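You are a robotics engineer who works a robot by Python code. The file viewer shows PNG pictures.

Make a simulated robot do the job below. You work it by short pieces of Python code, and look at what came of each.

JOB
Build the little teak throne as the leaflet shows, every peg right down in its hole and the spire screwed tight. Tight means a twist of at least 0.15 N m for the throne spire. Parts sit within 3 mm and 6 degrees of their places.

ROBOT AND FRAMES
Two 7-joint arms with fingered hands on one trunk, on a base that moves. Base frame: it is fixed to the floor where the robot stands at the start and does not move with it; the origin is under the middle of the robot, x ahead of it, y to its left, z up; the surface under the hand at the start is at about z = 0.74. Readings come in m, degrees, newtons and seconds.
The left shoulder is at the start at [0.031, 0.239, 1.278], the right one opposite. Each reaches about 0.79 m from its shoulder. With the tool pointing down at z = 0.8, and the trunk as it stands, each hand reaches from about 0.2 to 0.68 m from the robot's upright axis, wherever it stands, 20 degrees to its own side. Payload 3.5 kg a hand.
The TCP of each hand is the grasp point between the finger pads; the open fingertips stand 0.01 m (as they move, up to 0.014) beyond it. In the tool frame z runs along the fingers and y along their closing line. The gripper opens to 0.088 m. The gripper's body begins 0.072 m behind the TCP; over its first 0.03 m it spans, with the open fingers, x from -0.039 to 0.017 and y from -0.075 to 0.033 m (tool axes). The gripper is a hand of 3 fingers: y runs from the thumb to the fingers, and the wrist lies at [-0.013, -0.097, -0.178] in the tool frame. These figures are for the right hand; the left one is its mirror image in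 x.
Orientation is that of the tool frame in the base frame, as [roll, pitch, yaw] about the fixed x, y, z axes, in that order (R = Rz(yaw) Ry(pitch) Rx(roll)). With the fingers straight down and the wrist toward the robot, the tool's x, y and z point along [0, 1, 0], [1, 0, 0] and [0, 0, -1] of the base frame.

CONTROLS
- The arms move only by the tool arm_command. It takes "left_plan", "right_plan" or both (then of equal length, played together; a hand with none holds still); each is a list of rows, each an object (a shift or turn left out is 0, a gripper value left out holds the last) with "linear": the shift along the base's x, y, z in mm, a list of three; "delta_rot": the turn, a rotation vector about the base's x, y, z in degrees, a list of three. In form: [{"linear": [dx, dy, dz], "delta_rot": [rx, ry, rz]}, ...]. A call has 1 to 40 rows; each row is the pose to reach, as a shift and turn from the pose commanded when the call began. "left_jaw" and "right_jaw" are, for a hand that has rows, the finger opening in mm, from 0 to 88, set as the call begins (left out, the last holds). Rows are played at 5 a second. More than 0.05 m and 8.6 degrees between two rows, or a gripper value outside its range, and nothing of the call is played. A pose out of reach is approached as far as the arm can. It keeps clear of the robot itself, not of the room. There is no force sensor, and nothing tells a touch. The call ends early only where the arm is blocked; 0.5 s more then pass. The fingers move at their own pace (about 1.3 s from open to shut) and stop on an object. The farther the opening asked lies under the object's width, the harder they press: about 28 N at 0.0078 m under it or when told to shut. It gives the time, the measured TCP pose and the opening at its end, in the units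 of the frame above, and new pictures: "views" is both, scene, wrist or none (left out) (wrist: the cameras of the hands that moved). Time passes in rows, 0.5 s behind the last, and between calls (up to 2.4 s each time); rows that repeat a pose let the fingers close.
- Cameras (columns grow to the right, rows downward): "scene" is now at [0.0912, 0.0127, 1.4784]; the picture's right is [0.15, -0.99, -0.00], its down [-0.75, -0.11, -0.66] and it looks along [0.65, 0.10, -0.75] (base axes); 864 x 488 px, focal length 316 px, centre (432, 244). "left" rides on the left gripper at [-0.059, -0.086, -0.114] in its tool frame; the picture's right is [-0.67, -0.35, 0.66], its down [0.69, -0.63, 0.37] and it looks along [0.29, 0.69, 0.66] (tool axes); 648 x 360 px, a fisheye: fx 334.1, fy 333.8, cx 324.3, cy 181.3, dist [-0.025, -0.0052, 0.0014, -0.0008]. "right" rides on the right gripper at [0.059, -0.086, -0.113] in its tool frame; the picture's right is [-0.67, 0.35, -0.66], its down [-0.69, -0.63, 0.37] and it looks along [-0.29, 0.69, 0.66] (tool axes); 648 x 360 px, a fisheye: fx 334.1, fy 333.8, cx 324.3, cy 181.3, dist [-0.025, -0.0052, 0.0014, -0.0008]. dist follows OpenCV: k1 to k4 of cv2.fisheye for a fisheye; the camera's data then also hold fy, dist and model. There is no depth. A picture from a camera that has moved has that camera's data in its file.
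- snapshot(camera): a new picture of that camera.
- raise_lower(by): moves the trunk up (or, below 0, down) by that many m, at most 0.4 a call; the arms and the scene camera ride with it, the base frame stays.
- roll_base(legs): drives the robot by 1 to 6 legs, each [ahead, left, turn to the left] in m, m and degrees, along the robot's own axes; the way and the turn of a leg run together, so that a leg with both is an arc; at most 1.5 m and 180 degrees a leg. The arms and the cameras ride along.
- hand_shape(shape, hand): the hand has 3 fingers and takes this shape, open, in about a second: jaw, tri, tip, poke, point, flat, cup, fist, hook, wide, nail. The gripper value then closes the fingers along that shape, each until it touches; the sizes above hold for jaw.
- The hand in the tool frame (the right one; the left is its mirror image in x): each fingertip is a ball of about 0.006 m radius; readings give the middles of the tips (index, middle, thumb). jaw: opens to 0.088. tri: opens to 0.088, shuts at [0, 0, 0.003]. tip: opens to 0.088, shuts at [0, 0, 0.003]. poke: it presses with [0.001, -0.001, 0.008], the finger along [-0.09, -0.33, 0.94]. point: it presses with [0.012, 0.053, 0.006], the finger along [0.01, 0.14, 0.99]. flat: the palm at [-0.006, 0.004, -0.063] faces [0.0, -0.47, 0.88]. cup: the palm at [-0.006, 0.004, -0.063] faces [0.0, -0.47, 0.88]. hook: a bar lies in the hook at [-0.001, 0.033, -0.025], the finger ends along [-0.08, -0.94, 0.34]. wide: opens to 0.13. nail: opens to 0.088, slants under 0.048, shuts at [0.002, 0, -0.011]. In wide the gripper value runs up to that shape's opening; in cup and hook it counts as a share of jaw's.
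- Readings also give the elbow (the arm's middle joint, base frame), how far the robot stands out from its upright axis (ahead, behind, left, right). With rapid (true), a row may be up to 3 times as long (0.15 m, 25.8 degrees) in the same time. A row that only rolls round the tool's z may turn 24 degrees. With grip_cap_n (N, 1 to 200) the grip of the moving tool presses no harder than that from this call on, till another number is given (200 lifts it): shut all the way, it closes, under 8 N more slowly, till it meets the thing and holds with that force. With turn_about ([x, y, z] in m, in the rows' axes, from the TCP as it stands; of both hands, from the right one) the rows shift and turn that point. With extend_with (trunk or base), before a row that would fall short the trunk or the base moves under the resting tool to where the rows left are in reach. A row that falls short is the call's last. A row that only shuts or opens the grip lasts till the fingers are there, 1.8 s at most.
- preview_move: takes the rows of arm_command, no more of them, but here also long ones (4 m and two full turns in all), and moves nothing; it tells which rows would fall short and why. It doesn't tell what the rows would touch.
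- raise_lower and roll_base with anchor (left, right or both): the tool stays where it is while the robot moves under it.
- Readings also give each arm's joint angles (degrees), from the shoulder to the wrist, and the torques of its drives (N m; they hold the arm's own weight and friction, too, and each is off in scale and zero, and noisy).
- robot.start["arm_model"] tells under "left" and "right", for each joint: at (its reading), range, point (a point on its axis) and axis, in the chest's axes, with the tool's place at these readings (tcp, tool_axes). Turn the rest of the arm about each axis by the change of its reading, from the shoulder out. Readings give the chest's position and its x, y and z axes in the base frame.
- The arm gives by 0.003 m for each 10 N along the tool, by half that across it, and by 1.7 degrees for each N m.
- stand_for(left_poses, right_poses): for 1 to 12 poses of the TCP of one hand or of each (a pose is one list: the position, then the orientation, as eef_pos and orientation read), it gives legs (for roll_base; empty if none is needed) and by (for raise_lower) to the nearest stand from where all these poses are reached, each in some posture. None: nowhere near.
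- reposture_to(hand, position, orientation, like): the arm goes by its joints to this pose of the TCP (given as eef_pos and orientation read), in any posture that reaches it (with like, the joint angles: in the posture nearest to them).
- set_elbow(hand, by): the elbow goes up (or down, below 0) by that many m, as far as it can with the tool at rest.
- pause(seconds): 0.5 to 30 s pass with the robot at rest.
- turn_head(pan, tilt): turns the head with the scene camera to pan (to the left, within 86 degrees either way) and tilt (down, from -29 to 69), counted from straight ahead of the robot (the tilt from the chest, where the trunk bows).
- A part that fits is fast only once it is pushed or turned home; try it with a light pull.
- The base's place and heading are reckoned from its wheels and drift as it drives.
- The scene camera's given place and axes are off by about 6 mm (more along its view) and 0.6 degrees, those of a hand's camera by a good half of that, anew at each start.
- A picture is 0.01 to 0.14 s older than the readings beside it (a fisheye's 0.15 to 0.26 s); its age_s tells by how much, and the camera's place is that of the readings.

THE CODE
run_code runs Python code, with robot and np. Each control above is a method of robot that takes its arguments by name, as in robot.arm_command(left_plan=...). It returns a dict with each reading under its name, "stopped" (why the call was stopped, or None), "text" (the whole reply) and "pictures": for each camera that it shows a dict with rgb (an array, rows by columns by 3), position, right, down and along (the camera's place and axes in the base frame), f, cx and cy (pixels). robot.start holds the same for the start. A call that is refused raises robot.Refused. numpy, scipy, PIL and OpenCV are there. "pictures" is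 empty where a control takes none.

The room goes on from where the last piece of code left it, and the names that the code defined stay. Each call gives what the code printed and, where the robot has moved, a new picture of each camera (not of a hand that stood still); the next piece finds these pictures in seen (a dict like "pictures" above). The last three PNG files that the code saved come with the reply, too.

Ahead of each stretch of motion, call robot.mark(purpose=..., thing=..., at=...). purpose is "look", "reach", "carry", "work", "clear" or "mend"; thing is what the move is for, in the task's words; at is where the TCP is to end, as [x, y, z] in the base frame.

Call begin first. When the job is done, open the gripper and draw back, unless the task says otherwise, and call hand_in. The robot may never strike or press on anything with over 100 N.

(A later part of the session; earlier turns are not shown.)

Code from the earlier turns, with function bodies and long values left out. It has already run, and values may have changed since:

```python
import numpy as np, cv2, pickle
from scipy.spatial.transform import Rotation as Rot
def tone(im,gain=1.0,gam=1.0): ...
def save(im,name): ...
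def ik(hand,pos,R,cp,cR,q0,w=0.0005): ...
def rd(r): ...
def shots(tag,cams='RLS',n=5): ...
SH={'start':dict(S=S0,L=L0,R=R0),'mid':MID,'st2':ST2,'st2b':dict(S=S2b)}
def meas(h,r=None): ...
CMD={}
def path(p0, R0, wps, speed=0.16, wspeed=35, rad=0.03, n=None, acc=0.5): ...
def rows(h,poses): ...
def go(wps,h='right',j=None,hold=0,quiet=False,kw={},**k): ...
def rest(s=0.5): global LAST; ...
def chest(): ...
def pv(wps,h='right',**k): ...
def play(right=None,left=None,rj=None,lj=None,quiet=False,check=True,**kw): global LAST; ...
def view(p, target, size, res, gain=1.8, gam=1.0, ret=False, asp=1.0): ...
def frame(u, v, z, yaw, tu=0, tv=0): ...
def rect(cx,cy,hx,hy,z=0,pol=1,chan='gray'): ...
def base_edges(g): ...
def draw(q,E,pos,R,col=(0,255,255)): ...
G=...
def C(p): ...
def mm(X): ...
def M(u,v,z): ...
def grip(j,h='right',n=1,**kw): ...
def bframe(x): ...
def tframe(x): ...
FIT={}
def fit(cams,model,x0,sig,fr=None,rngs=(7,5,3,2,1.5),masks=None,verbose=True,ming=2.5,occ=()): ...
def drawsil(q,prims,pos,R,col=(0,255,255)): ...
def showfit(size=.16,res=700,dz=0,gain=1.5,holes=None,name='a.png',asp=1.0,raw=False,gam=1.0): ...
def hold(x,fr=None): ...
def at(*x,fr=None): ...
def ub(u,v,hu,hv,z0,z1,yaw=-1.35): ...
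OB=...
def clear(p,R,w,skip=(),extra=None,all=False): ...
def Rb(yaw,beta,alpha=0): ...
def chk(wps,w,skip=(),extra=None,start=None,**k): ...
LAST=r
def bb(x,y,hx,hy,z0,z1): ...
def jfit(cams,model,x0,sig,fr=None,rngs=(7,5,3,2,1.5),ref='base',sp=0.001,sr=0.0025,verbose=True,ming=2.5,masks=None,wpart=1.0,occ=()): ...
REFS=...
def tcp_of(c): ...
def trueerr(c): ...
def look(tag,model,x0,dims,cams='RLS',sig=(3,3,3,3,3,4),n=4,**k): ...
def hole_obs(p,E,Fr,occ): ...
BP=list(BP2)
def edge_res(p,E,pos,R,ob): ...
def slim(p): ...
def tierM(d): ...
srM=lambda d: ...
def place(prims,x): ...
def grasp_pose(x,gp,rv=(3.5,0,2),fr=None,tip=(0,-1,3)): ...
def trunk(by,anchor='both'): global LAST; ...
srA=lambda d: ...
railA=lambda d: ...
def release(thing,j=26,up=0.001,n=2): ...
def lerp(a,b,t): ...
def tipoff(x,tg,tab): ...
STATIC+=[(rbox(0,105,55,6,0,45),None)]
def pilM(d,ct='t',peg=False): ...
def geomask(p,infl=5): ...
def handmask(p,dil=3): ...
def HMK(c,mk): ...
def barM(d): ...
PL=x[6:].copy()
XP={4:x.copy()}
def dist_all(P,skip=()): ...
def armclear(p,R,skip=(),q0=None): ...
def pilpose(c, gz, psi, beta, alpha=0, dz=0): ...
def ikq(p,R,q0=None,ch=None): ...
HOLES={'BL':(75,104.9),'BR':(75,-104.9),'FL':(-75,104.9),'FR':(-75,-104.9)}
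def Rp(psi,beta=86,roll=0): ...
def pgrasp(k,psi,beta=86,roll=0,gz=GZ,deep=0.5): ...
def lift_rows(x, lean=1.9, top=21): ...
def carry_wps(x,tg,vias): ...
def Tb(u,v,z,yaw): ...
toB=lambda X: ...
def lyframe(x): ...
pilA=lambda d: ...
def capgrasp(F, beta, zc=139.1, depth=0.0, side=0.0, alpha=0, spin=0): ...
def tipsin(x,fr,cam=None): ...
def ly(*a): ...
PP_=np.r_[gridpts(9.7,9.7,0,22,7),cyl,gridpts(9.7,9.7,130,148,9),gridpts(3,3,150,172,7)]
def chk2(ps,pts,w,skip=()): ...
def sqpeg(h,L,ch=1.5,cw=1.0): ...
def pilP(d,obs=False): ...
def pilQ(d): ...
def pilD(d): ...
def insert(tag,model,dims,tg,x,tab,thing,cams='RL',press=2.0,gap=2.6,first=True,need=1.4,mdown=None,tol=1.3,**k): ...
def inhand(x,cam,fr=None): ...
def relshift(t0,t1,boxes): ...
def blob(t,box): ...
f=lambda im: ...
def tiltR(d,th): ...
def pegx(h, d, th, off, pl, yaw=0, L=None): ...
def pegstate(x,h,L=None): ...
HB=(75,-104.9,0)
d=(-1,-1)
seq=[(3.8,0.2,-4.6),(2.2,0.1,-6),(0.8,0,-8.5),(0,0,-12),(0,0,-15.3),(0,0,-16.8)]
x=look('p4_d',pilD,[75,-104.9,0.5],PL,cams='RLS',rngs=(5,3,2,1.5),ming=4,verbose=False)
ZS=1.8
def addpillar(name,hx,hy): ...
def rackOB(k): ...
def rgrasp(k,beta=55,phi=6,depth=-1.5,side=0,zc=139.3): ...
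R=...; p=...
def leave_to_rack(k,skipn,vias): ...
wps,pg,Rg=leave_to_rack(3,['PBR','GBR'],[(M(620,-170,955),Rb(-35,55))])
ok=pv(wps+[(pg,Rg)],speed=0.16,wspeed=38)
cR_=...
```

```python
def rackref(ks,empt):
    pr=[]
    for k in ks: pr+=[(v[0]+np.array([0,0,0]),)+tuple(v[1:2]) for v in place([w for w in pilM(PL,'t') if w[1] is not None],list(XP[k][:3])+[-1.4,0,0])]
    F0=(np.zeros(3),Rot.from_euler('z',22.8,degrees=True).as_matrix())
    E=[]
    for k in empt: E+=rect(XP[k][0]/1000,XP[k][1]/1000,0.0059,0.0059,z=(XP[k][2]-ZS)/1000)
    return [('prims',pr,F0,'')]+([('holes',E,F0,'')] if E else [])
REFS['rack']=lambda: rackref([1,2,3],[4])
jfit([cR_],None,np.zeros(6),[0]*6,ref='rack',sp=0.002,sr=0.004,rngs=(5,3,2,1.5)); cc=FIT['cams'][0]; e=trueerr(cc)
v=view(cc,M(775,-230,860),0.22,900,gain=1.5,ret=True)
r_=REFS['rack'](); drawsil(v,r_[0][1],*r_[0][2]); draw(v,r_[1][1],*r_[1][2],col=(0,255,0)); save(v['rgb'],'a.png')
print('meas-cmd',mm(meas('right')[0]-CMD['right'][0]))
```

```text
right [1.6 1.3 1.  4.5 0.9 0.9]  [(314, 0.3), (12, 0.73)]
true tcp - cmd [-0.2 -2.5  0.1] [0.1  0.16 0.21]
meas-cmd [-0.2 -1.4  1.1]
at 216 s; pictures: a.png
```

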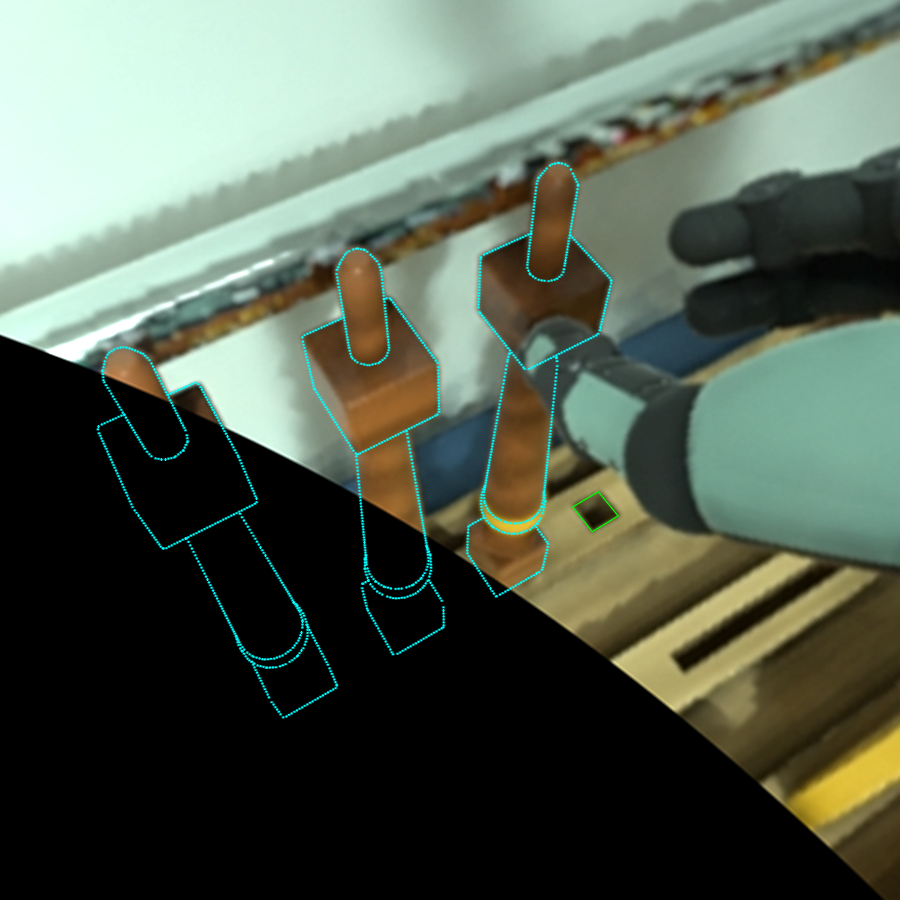

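```python
e=M(-0.3,-2.3,0)
robot.mark(purpose="reach",thing="pillar",at=pg.tolist())
go([(pg-e,Rg)],speed=0.045)
grip(0,grip_cap_n=12)
def rackshot(tag,k,ks,empt,x0,sig=(.5,.5,1,4,2,2)):
    rest(); o=shots(tag,'RS',4)
    REFS['rack']=lambda: rackref(ks,empt)
    x=jfit([C(o['R'])],pilM,np.r_[x0[:6],PL],list(sig)+[0]*12,fr=tframe,ref='rack',sp=0.002,sr=0.004,rngs=(8,5,3,2,1.5)); cc=FIT['cams'][0]; trueerr(cc); tipsin(x,tframe,cc); print(inhand(x,cc,tframe))
    return x
x=rackshot('p3_g',3,[1,2],[4],XP[3])
showfit(size=.16,res=900,dz=120,gain=1.6,raw=False,asp=1.0)
```

```text
right at [ 772.7 -250.   906.6] err uvz [1.  0.7 0.9] rot [0.1 0.3 0.1] w 0.0228 q [35, 24, 5, 76, -7, -90, 156] elb [ 0.348 -0.279  0.945]
right at [ 772.5 -250.1  906.7] err uvz [0.9 0.5 1. ] rot [0.1 0.3 0.1] w 0.0138 q [35, 24, 5, 77, -6, -90, 156] elb [ 0.348 -0.279  0.945]
fit [775.28, -252.05, 763.23, 1.23, -0.37, -0.03, 9.72, 22.12, 42.09, 49.18, 9.65, 9.0, 5.77, 130.46, 147.75, 9.63, 3.73, 171.71] 
 sd [0.32, 0.29, 0.69, 1.08, 0.22, 0.2, 0.0, 0.0, 0.0, 0.0, 0.0, 0.0, 0.0, 0.0, 0.0, 0.0, 0.0, 0.0]
   right [ 0.   2.7  2.2  3.9  0.9 -2.2] (107, 0.35) [(152, 0.24), (14, 0.73)]
true tcp - cmd [ 0.9 -1.8 -1.1] [0.12 0.35 0.28]
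tips in part frame [[4.7, -15.1, 144.4], [-5.5, -16.0, 131.2], [-1.4, 12.7, 141.2]]
(array([-113.8,    0.2,   84. ]), array([ 40.57, -44.  , -79.43]))
at 218 s; pictures: scene, right, a.png
```

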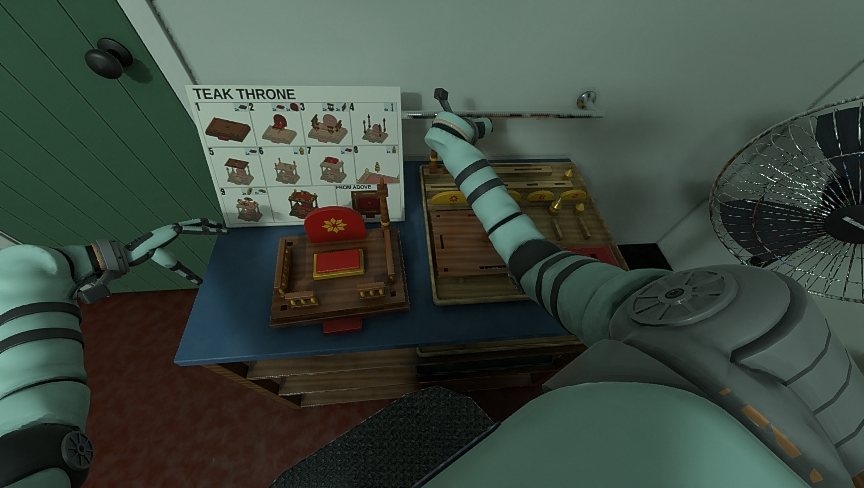

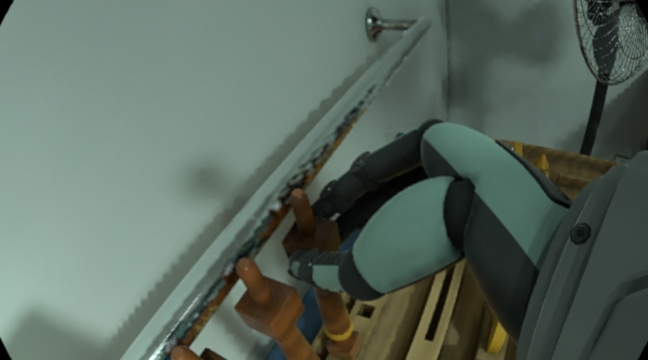

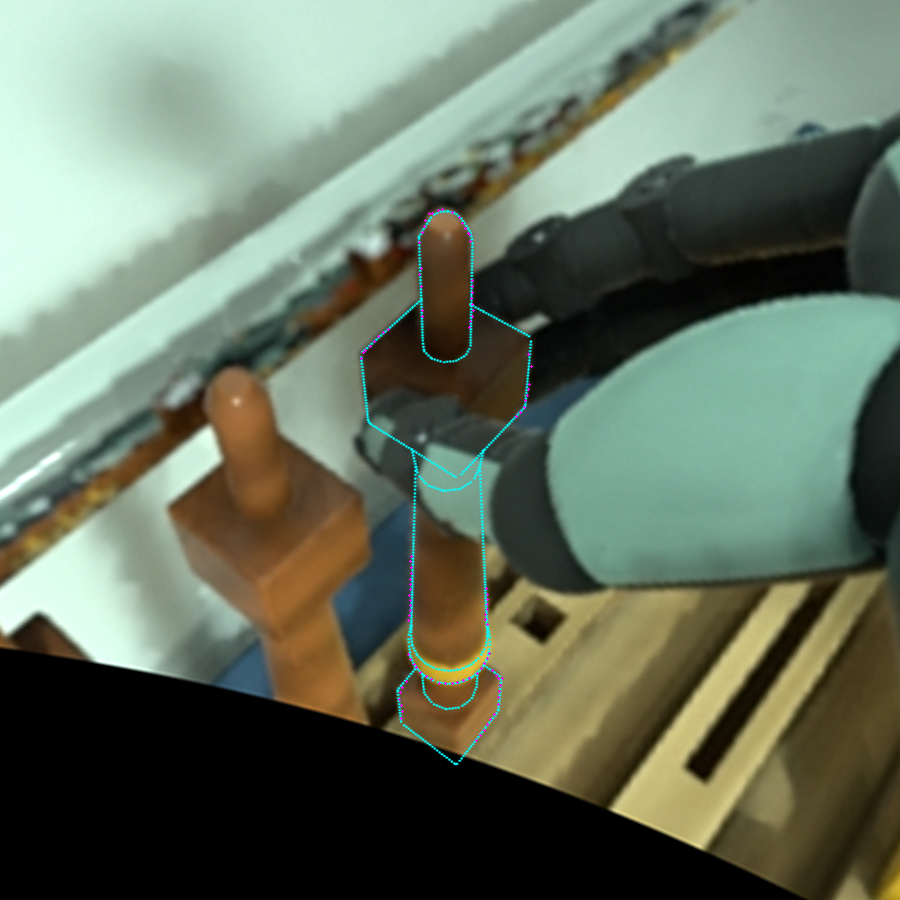

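```python
def unrack(k):
    for n in('pil','sh','cap','peg'): OB.pop(n+str(k),None)
unrack(3)
x[3]=2.5; x[4:6]=0; hold(x,tframe)
def lift_rows(x,lean=2.2,top=19):
    out=[]
    for dz,l in ((1.0,.3),(3,.75),(6.5,1),(12,1),(top,1)):
        t=-lean*l; out.append(at(x[0]+np.radians(t)*max(0,8-dz/2)-(1.0 if dz>15 else 0),x[1],x[2]+dz,x[3],x[4],x[5]+t,fr=tframe))
    return out
def spinx(xx,a):
    # the same pose, the part's own frame turned by a about its axis
    R=Rot.from_euler('z',xx[3],degrees=True).as_matrix()@Rot.from_euler('xy',xx[4:6],degrees=True).as_matrix()@Rot.from_euler('z',a,degrees=True).as_matrix()
    e_=Rot.from_matrix(R).as_euler('zxy'[::-1].upper()[::-1],degrees=True)
    return R
rw=lift_rows(x)
chk2(rw,PP_,17)
# from here on use the pillar frame that is square with the hand
xq=x.copy(); xq[3]-=90; hold(xq,tframe)
HL=(75,104.9,0); dL=(1,-1)
wps=[Tb(752,-252,806,-87),Tb(690,-235,846,-72),Tb(560,-130,866,-30),Tb(492,-30,868,-8),Tb(492,90,868,0),Tb(530,160,864,2),at(*pegx(HL,dL,3,-1,50)),at(*pegx(HL,dL,8,-2,20)),at(*pegx(HL,dL,8,-2,7))]
ps=path(*rw[-1],wps,speed=0.18,wspeed=36,rad=0.025); chk2(ps,PP_,17); print(len(ps))
print(robot.preview_move(right_plan=rows('right',rw+ps))['text'][:200])
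```

```text
part in tool [-114.7    1.7   84.5] [ 41.9 -43.5 -80.5]
[ 770.  -250.7  906.6] [('cap2', 1.5)] [('tray', -5.8), ('bar', 5.4)]
[ 767.4 -250.8  908.5] [('cap2', 3.5)] [('tray', -3.9), ('bar', 5.3)]
[ 766.  -250.9  911.9] [('cap2', 5.2)] [('tray', -0.5), ('bar', 4.4)]
[ 766.2 -250.9  917.4] [('bar', 4.1)] [('bar', 3.0), ('tray', 5.0)]
[ 765.2 -250.9  924.4] [('bar', 5.0)] [('bar', 3.8), ('tray', 12.0)]
part in tool [-114.7    1.7   84.5] [ -1.  -55.    1.9]
[ 760.7 -250.8  931. ] [('bar', 11.2)] [('bar', 8.6), ('tray', 18.5)]
[ 746.4 -249.2  946.7] [('peg2', 27.0)] [('pil2', 19.4), ('sh2', 22.2)]
[ 719.9 -243.3  966.8] [('peg2', 57.3)] [('pil2', 37.9), ('sh2', 39.0)]
[ 690.5 -234.   984.1] [('peg2', 86.9)] [('crest1', 34.9), ('crest2', 54.0)]
[ 665.9 -218.6  991.6] [('peg2', 106.4)] [('crest1', 33.1), ('crest2', 63.8)]
[ 643.1 -200.5  995.1] [('peg2', 126.3)] [('crest1', 37.1), ('roof', 69.7)]
[ 620.4 -182.5  998.6] [('GBR', 135.0)] [('crest1', 49.6), ('roof', 72.2)]
[ 597.6 -164.5 1002.1] [('GBR', 117.0)] [('crest1', 68.2), ('roof', 75.7)]
[ 574.9 -146.5 1005.7] [('GBR', 101.0)] [('roof', 79.2), ('PBR', 83.5)]
[ 552.8 -124.6 1008.3] [('GBR', 86.0)] [('PBR', 60.4), ('GBR', 71.6)]
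[ 531.9  -95.3 1009.2] [('GBR', 69.7)] [('PBR', 36.5), ('GBR', 45.5)]
[ 511.2  -64.6 1009.8] [('GBR', 55.7)] [('PBR', 24.7), ('railR', 29.8)]
[ 494.2  -32.9 1010.3] [('GBR', 58.3)] [('railR', 28.7), ('PBR', 42.0)]
[ 490.1    2.8 1010.4] [('GBR', 62.7)] [('railR', 46.4), ('back', 48.6)]
[ 490.3   39.7 1010.4] [('GBR', 75.2)] [('back', 47.0), ('seat', 51.0)]
[ 491.8   76.3 1010.3] [('GBR', 82.4)] [('back', 44.2), ('seat', 50.9)]
[ 503.4  110.3 1009.1] [('GBR', 95.5)] [('back', 31.8), ('seat', 49.6)]
[ 521.5  141.7 1006.5] [('GBR', 112.6)] [('back', 21.4), ('railL', 28.1)]
[544.5 157.8 992.7] [('GBR', 104.6)] [('railL', 13.0), ('back', 29.3)]
[561.9 153.8 966.8] [('GBR', 65.7)] [('railL', 9.8), ('back', 31.0)]
[568.  148.6 948.1] [('GBR', 41.9)] [('railL', 10.5), ('base', 13.6)]
[568.  148.6 940.9] [('GBR', 36.6)] [('base', 6.5), ('railL', 10.5)]
22
every row is in reach
right fingertips at the last pose, as now bent (base frame): [[0.477, 0.37, 0.943], [0.479, 0.362, 0.93], [0.454, 0.352, 0.943]]
at 218 s; pictures: scene
```

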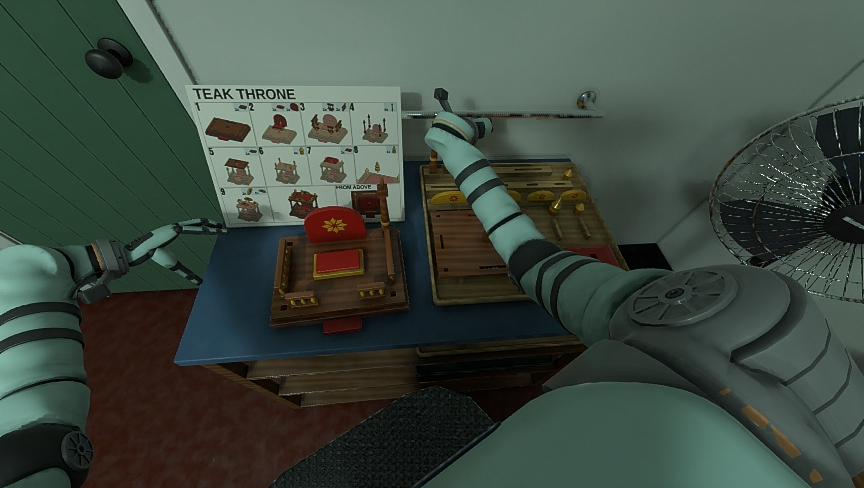

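```python
wps=[Tb(752,-252,806,-87),Tb(690,-235,846,-72),Tb(555,-135,866,-30),Tb(488,-35,868,-8),Tb(492,90,868,0),Tb(533,158,866,2),at(*pegx(HL,dL,3,-0.5,52)),at(*pegx(HL,dL,8,-2,20)),at(*pegx(HL,dL,8,-2,7))]
ps=path(*rw[-1],wps,speed=0.17,wspeed=36,rad=0.025)
robot.mark(purpose="carry",thing="pillar",at=at(75,104.9,ZS,0)[0].tolist())
play(right=rw+ps)
x=look('p3_h',pilQ,pegx(HL,dL,8,-2,7),PL,cams='RLS',sig=(5,5,3,4,3,3),rngs=(10,7,5,3,2,1.5),ming=4); print(pegstate(x,HL),inhand(x,FIT['cams'][0])); trueerr(FIT['cams'][0]); tipsin(x,bframe,FIT['cams'][0])
showfit(size=.2,res=600,dz=60,gain=1.7,holes=(base_edges(G),*frame(*BP)),asp=1.4)
```

```text
right at [569.1 149.1 940.7] err uvz [ 1.   0.6 -0.2] rot [-0.4  0.1 -0.1] w 0.0152 q [35, 16, -15, 95, 46, -60, 91] elb [ 0.325 -0.232  0.924]
fit [71.44, 99.36, 21.84, 2.03, 6.24, 9.14, 9.72, 22.12, 42.09, 49.18, 9.65, 9.0, 5.77, 130.46, 147.75, 9.63, 3.73, 171.71] 
 sd [0.21, 0.21, 0.21, 1.12, 0.22, 0.18, 0.0, 0.0, 0.0, 0.0, 0.0, 0.0, 0.0, 0.0, 0.0, 0.0, 0.0, 0.0]
   right [0.6 0.5 1.3 0.1 0.7 1.8] (118, 0.29) [(33, 0.11), (63, 0.14)]
   left [-0.2  0.  -0.5 -0.8 -0.2  0.2] (123, 0.2) [(26, 0.12), (158, 0.13), (466, 0.21)]
   scene [ 0.1 -0.  -0.2  0.4  0.1 -1.8] (54, 0.15) [(9, 0.1), (66, 0.21), (274, 0.2)]
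{'tip': [-6.08, -3.93], 'plane': 5.94, 'lean': [9.3, -5.9], 'yaw': 2.0} (array([-117. ,   -4. ,   80.1]), array([  0.68, -56.74,   1.09]))
true tcp - cmd [ 2.4  0.6 -1.8] [-0.3  0.3 -0.1]
tips in part frame [[13.8, 2.4, 143.8], [15.2, -5.5, 133.3], [-12.7, -2.4, 139.4]]
at 225 s; pictures: scene, right, a.png
```

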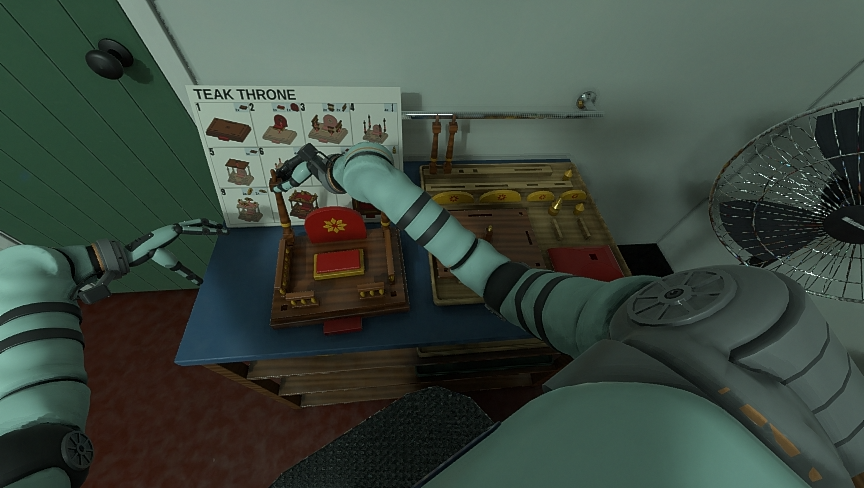

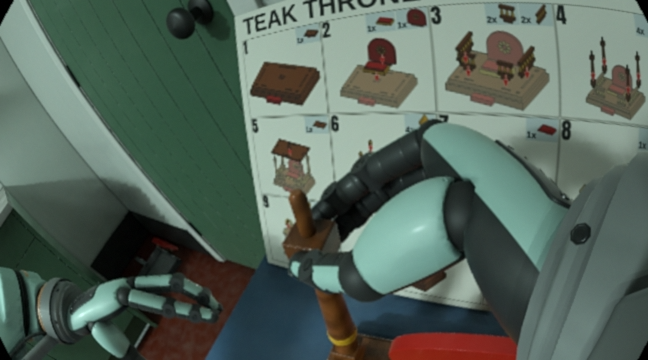

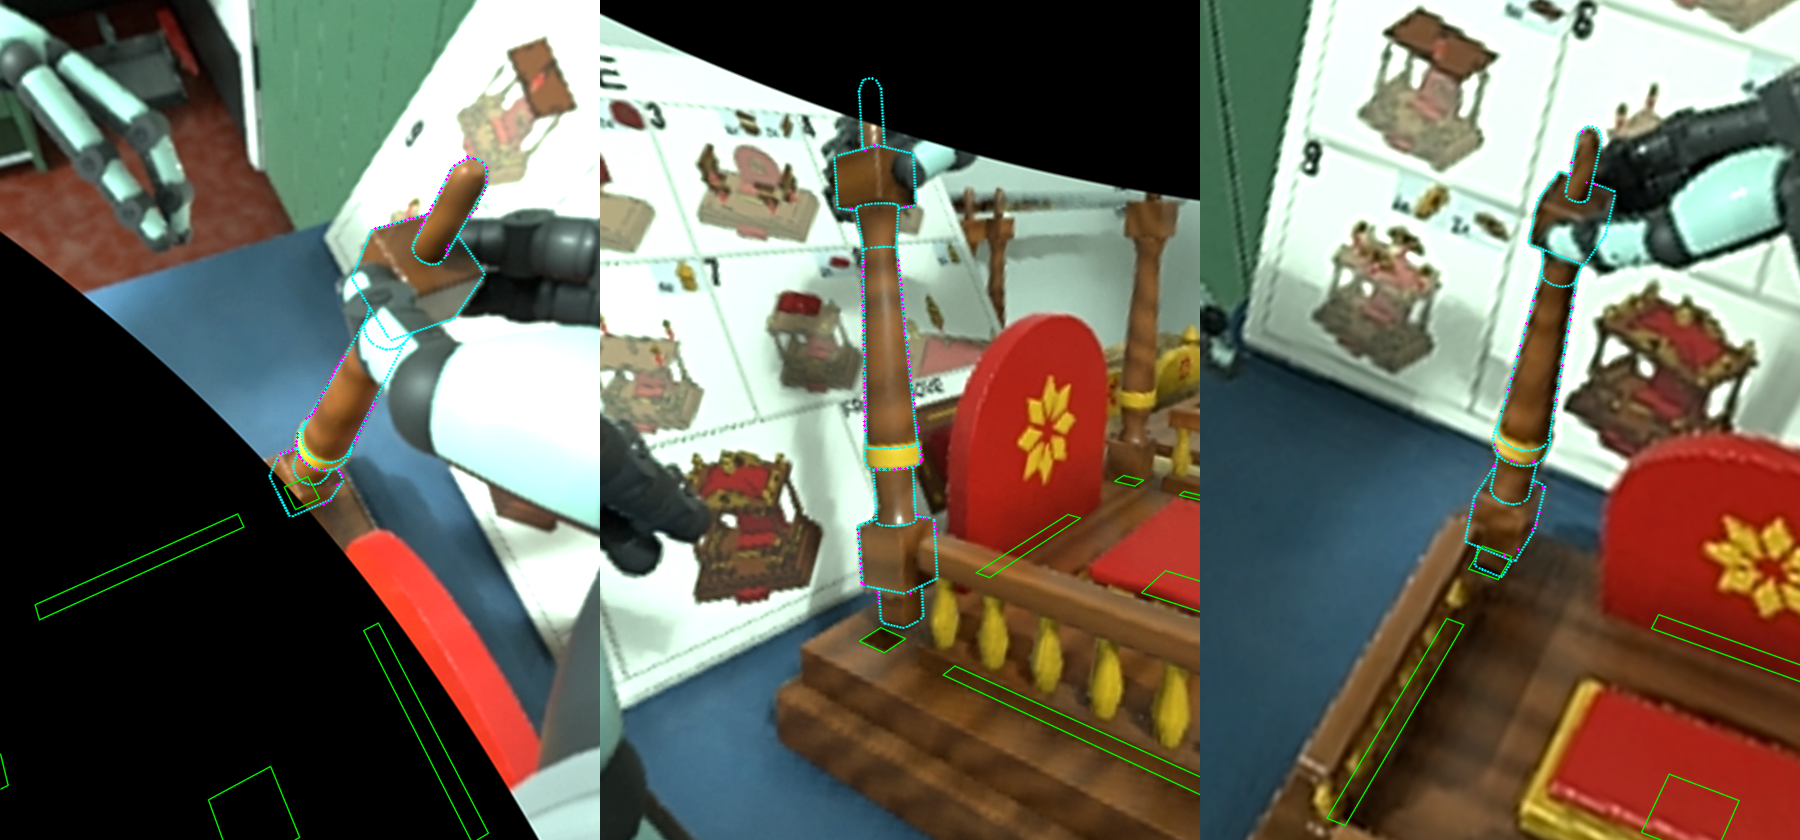

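```python
def dip(tag,H,d,x,cams='RLS'):
    hold(x); s=pegstate(x,H); pl=s['plane']
    a=pegx(H,d,8,-1.7,pl*0.8)
    rw=[at(*lerp(x[:6],a,0.55)),at(*a)]+[at(*pegx(H,d,*s)) for s in [(8,-1.7,min(2.2,pl*.45)),(8,-1.5,0.5),(8,-0.2,-0.1),(8,1.8,0.0),(8,3.3,0.2),(8,3.6,0.3)]]
    play(right=rw)
    x=look(tag,pilQ,pegx(H,d,8.3,1,0.5),PL,cams=cams,rngs=(6,4,3,2,1.5),ming=4,verbose=False); print(x[:6].round(2),pegstate(x,H),inhand(x,FIT['cams'][0])); trueerr(FIT['cams'][0]); return x
x=dip('p3_t',HL,dL,x)
showfit(size=.07,res=600,dz=0,gain=2,holes=(base_edges(G),*frame(*BP)),asp=1.0,raw=True)
```

```text
part in tool [-118.4   -2.1   80.6] [  0.9 -57.    1.4]
right at [576.5 142.5 935.3] err uvz [ 2.2 -1.1  2. ] rot [-0.4  0.1  0.1] w 0.0153 q [33, 15, -15, 94, 44, -56, 89] elb [ 0.318 -0.237  0.925]
[ 80.09 104.07  16.96   1.08  10.52   8.25] {'tip': [2.83, 1.98], 'plane': 1.84, 'lean': [8.3, -10.4], 'yaw': 1.1} (array([-113.3,   -5.1,   84.8]), array([  1.23, -54.37,   1.11]))
true tcp - cmd [ 2.6 -0.3 -0.7] [-0.23  0.15  0.09]
at 227 s; pictures: scene, right, a.png
```

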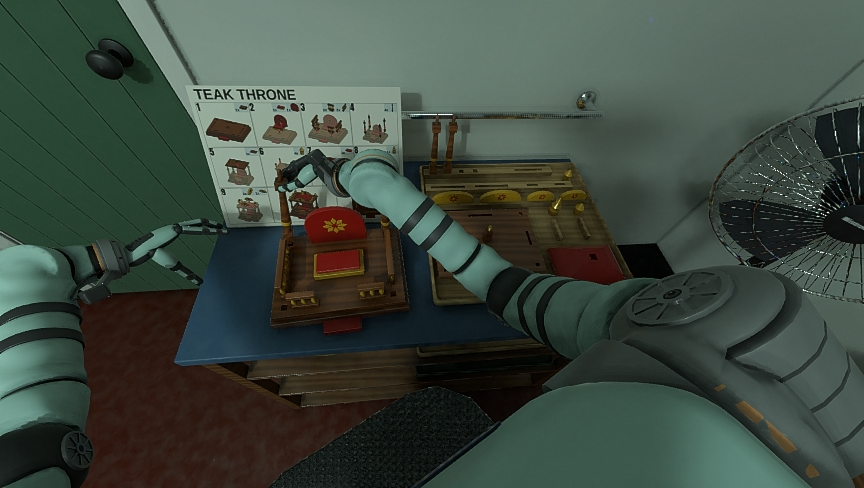

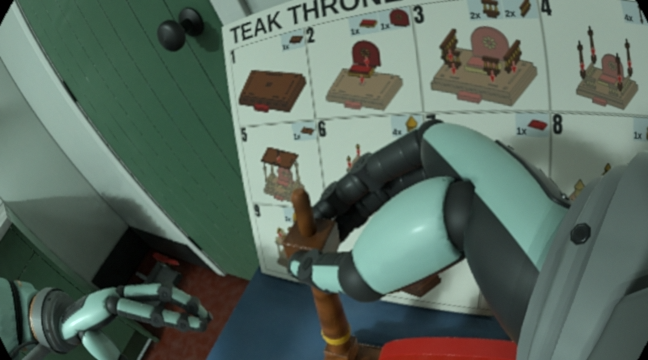

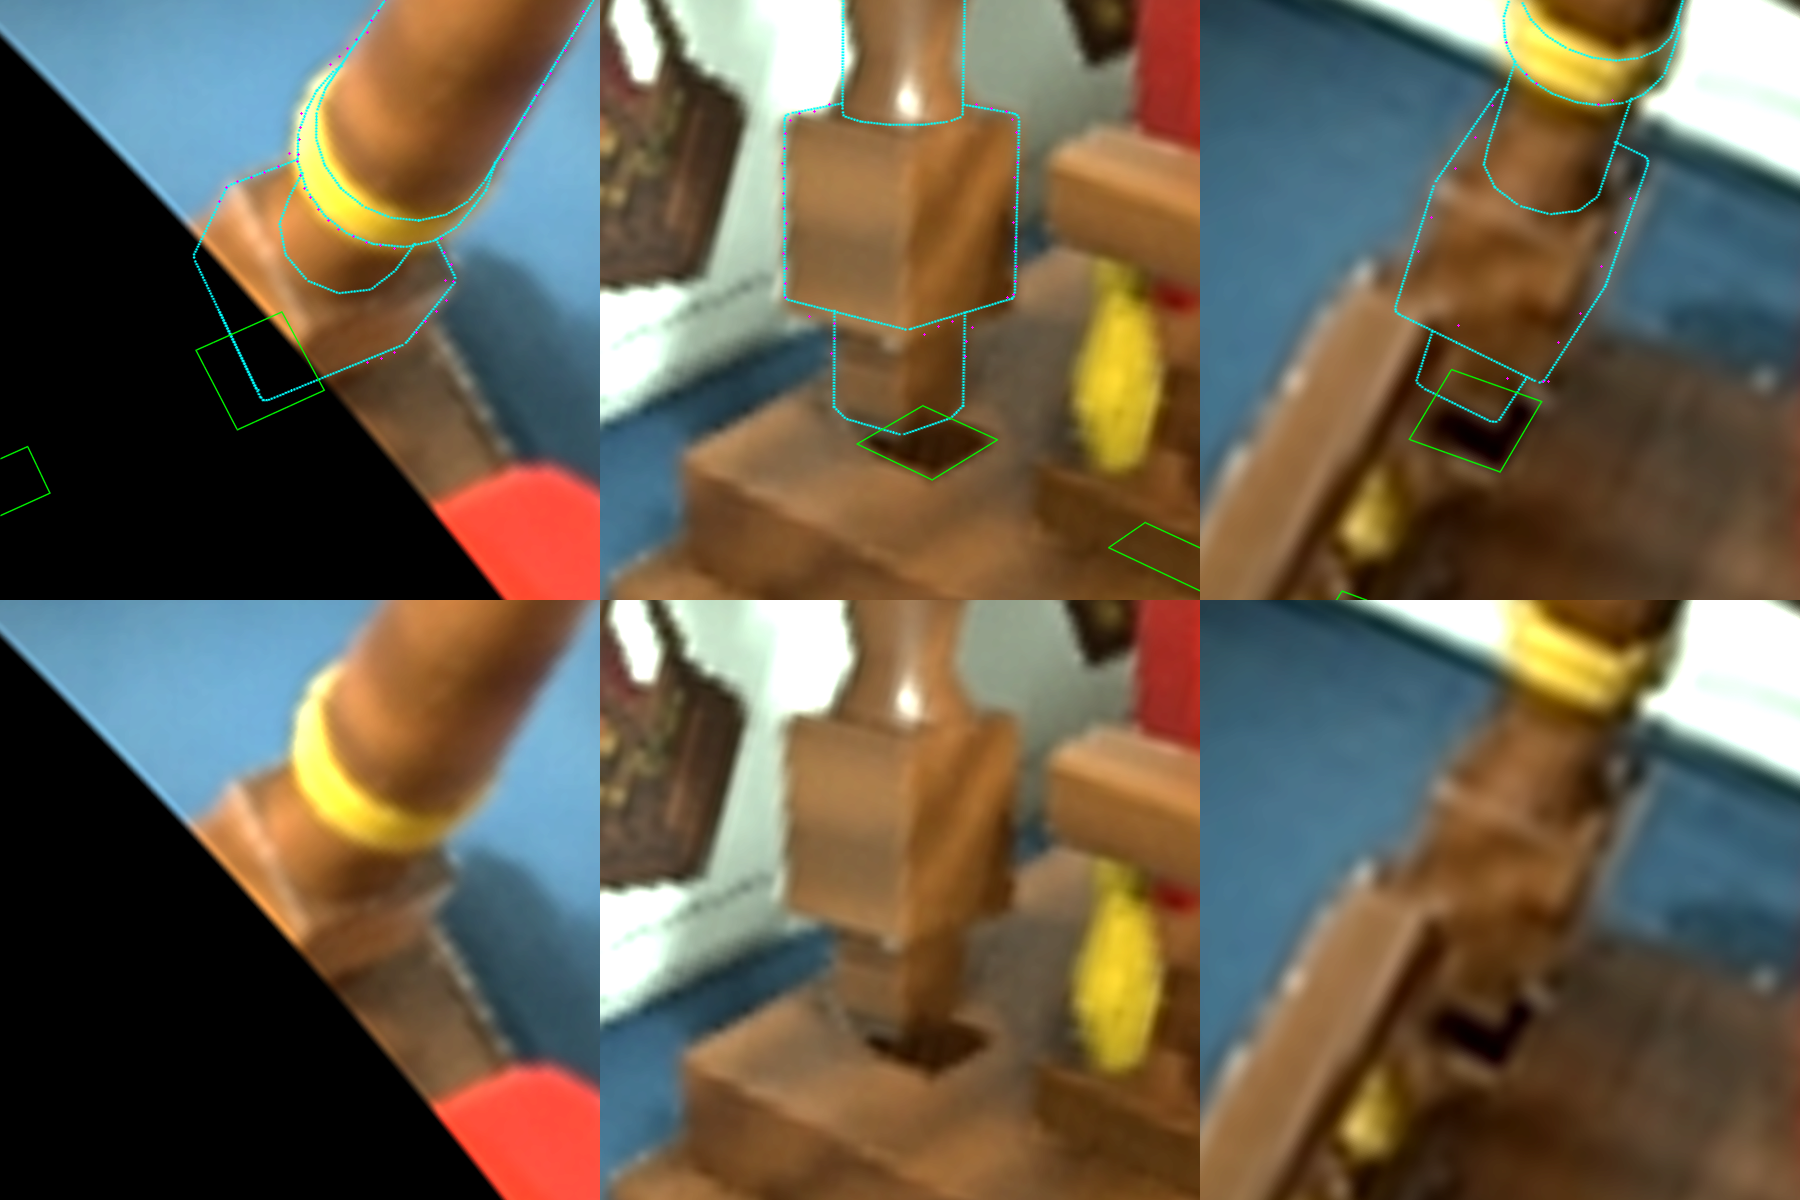

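```python
tags=['p3_g','p3_h','p3_t']
f=lambda im: cv2.resize(tone(im[150:310,275:395],2.2,0.8),None,fx=5.3,fy=5.3,interpolation=cv2.INTER_CUBIC)
ims=[f(SH[t]['R']['rgb']) for t in tags]
for im,t in zip(ims,tags):
    cv2.putText(im,t,(5,20),0,0.7,(255,0,0),2)
    for gx in range(0,im.shape[1],53): 
        for gy in range(0,im.shape[0],53): cv2.circle(im,(gx,gy),1,(255,255,0),-1)
save(np.hstack(ims),'a.png')
for t in tags: print(t,SH[t]['R']['rd']['right_fingertips'],SH[t]['R']['rd']['right_gripper_width'])
pos,R=bframe(x)
save(np.hstack([view(C(SH[t]['L']),pos+R[:,2]*0.135,0.07,800,gain=2) for t in tags[1:]]),'b.png')
print(LAST['right_joint torques'],SH['p3_h']['R']['rd'].get('right_joint torques'))
```

```text
p3_g [[0.0062, 0.0142, 0.0034], [-0.0104, 0.0146, 0.0027], [0.0009, -0.0139, 0.0019]] 0.0143
p3_h [[0.0043, 0.0125, 0.0033], [-0.0089, 0.0136, 0.0025], [-0.0015, -0.0141, 0.0017]] 0.0151
p3_t [[0.0043, 0.0125, 0.0033], [-0.0089, 0.0136, 0.0025], [-0.0003, -0.0147, 0.0019]] 0.0153
[9.92, 1.8, 2.15, 4.18, -0.01, 0.17, 0.03] [11.06, 1.87, 2.61, 4.72, 0.06, 0.55, 0.08]
at 227 s; pictures: a.png, b.png
```

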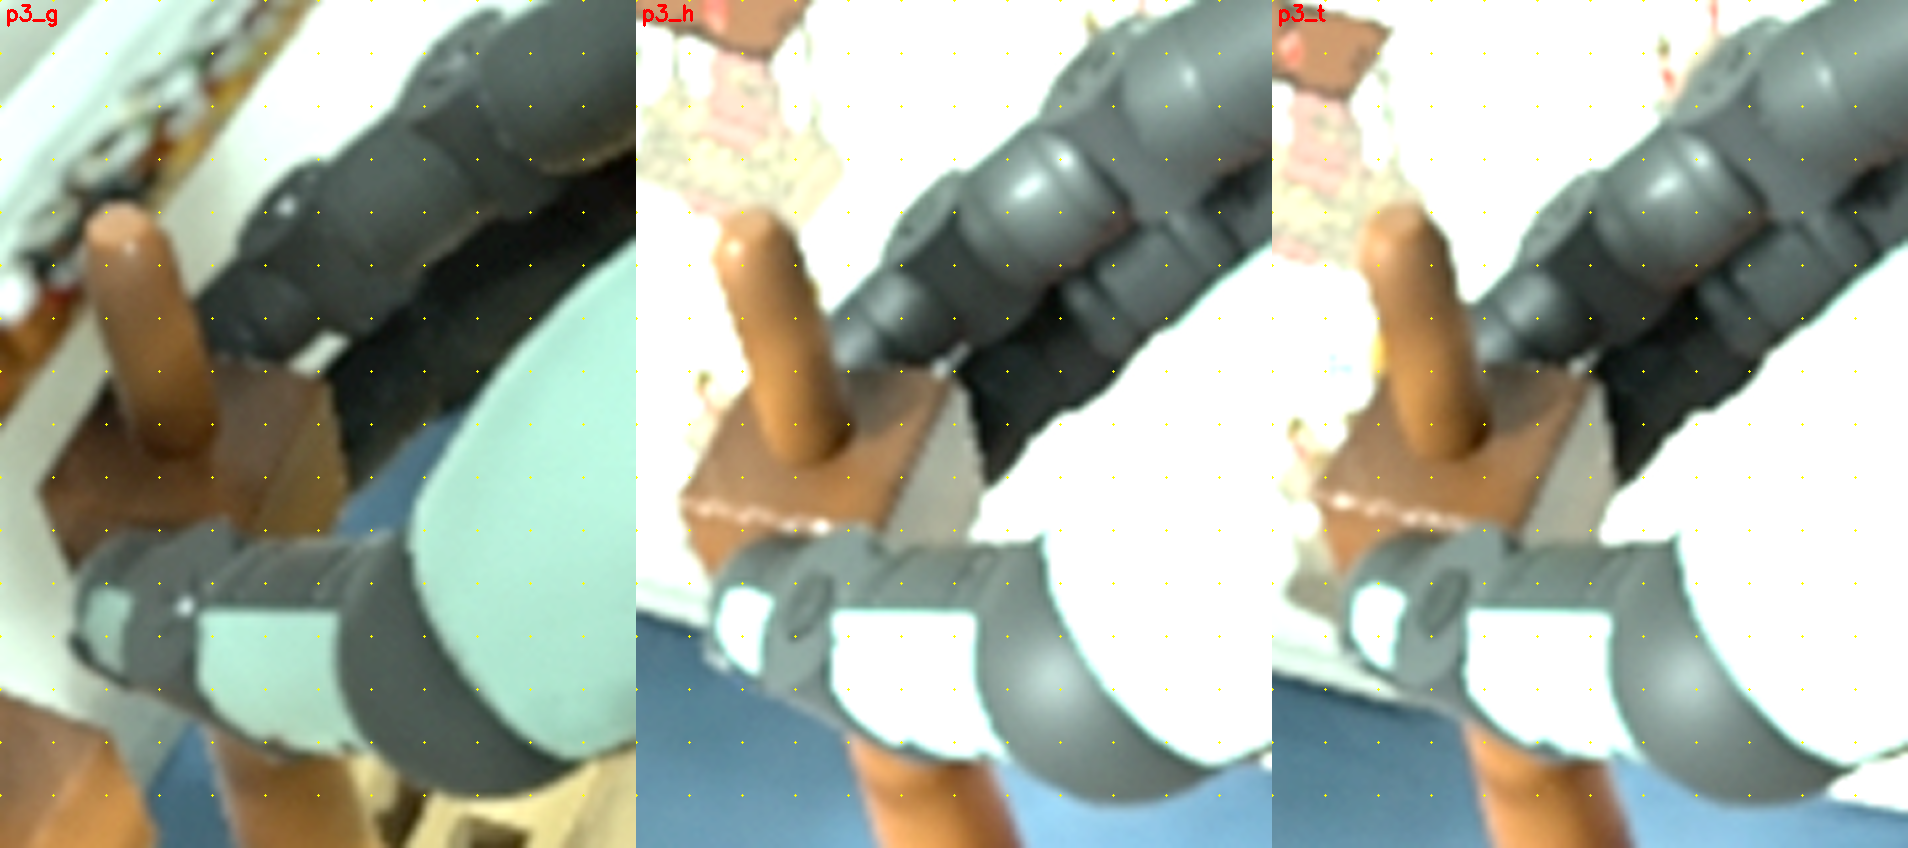

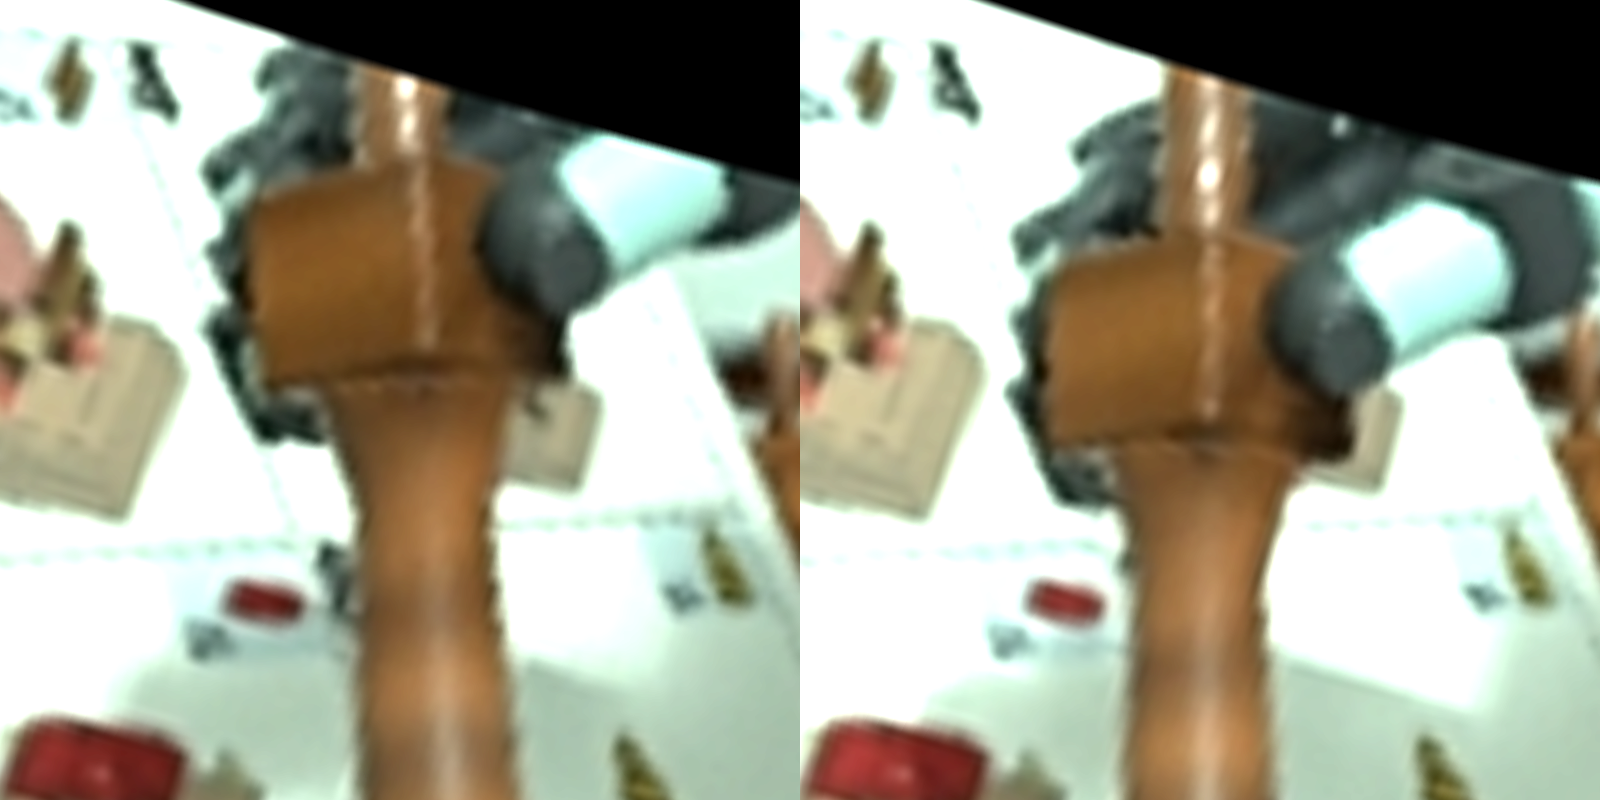

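```python
robot.mark(purpose="mend",thing="pillar",at=at(75,104.9,ZS,0)[0].tolist())
r=play(right=[at(*pegx(HL,dL,*s)) for s in [(8,2.5,2.4),(8,-1,3.8),(8,-3.6,3.8),(8,-4,2.9),(8,-4,2.0)]],views='both')
pm={k:dict(v,cam=k,rd=rd(r)) for k,v in r['pictures'].items()}; print({k:v.get('age_s') for k,v in pm.items()})
x0=pegx(HL,dL,8,-4,2.5)
xm=jfit([C(pm[c]) for c in ('right','scene')],pilQ,np.r_[x0,PL],[4,4,1,3,3,3]+[0]*12,sp=0.0015,sr=0.003,rngs=(7,5,3,2,1.5),ming=4,verbose=False); print('end of move',pegstate(xm,HL),inhand(xm,FIT['cams'][0])); trueerr(FIT['cams'][0])
x=look('p3_h2',pilQ,x0,PL,cams='RLS',rngs=(7,5,3,2,1.5),ming=4,verbose=False); print('at rest',pegstate(x,HL),inhand(x,FIT['cams'][0])); trueerr(FIT['cams'][0])
showfit(size=.07,res=600,dz=0,gain=2,holes=(base_edges(G),*frame(*BP)),asp=1.0,raw=True)
```

```text
right at [568.6 150.5 938.5] err uvz [ 2.3 -0.3  1.3] rot [-0.4 -0.   0.1] w 0.013 q [33, 14, -15, 95, 42, -57, 90] elb [ 0.313 -0.23   0.923]
{'scene': 0.02, 'right': 0.22}
end of move {'tip': [2.61, 1.35], 'plane': 3.74, 'lean': [5.2, -7.3], 'yaw': 2.0} (array([-117.9,    2.1,   78.8]), array([ -0.96, -57.39,  -1.65]))
true tcp - cmd [ 2.  -0.2  0. ] [-0.33  0.16  0.19]
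at rest {'tip': [-3.53, 1.84], 'plane': 2.92, 'lean': [7.8, -7.1], 'yaw': 1.8} (array([-117.8,   -3.9,   78.9]), array([  1.23, -57.58,   0.14]))
true tcp - cmd [ 2.4  0.2 -0.9] [-0.29  0.14  0.07]
at 229 s; pictures: scene, right, a.png
```

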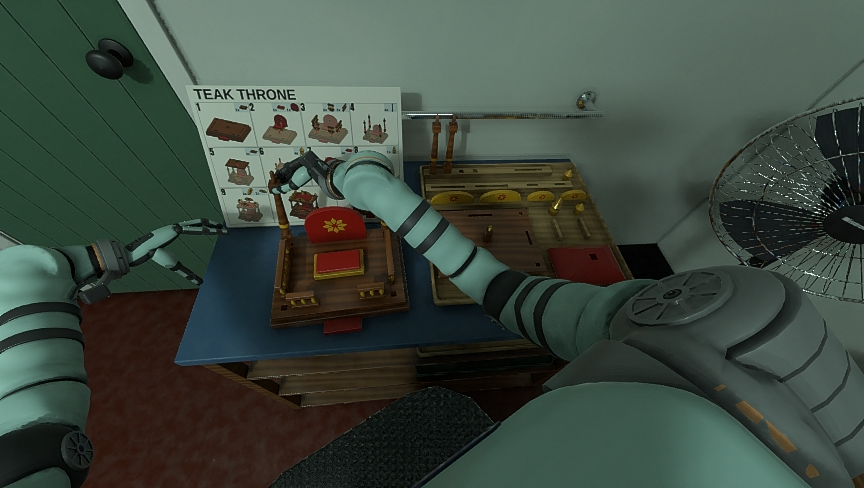

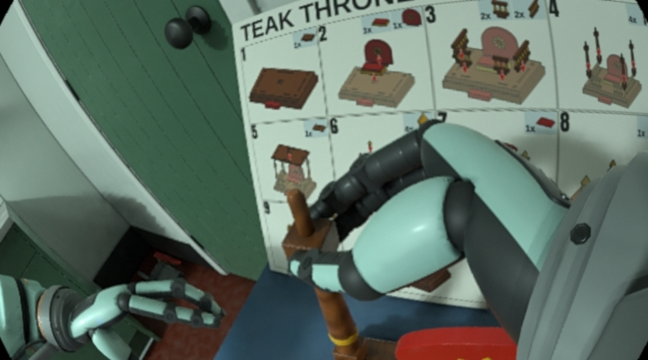

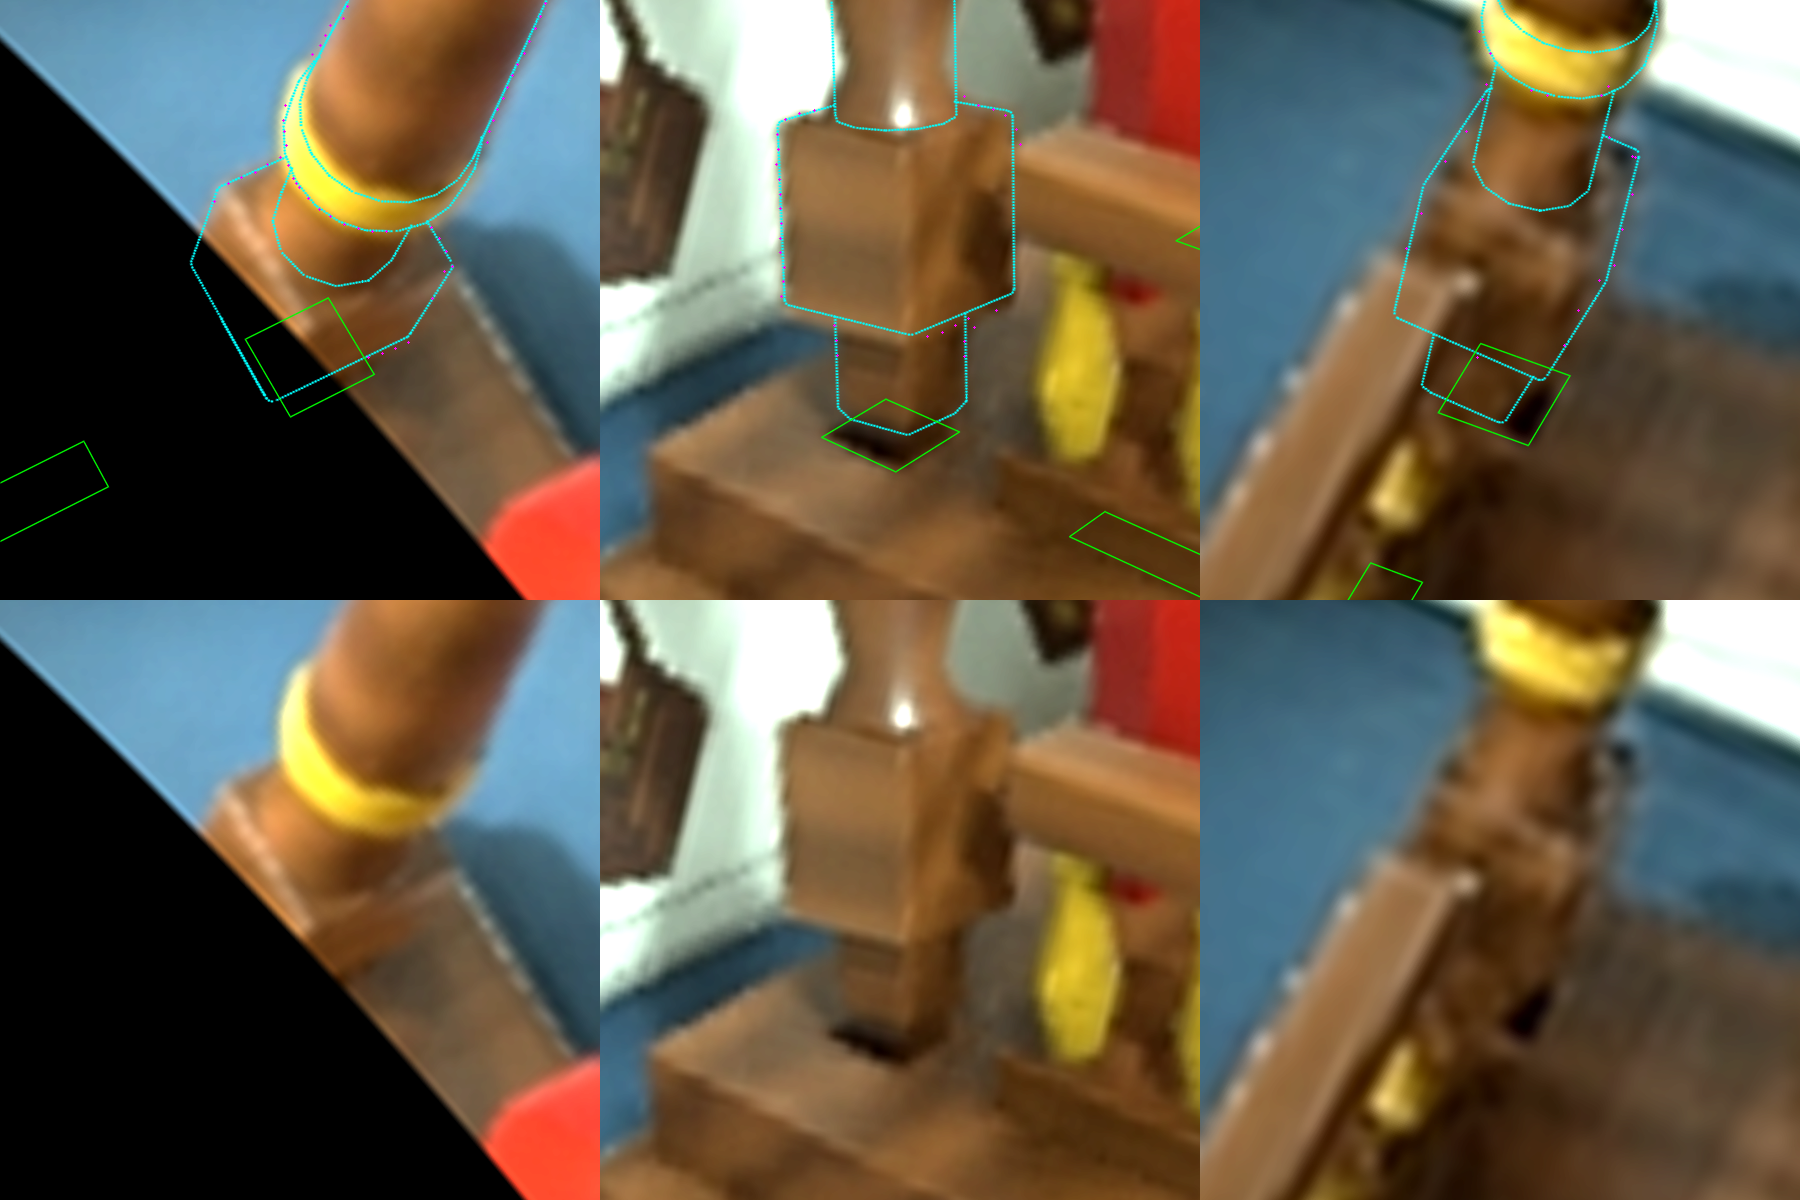

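```python
f=lambda im: cv2.resize(tone(im[150:360,265:395],1.8,0.8),None,fx=4.6,fy=4.6,interpolation=cv2.INTER_CUBIC)
A_=f(pm['right']['rgb']); B_=f(SH['p3_h2']['R']['rgb']); Cc=np.dstack([A_.mean(2),B_.mean(2),B_.mean(2)]).astype(np.uint8)
save(np.hstack([A_,B_,Cc]),'a.png')
print(r['right_fingertips'],LAST['right_fingertips'],r['right_gripper_width'],LAST['right_gripper_width'],r['time'],LAST['time'])
```

```text
[[0.0056, 0.0124, 0.004], [-0.0089, 0.0136, 0.0025], [-0.0013, -0.0145, 0.0028]] [[0.0056, 0.0124, 0.004], [-0.0089, 0.0136, 0.0025], [-0.0004, -0.0138, 0.0037]] 0.013 0.0131 228.9 229.4
at 229 s; pictures: a.png
```

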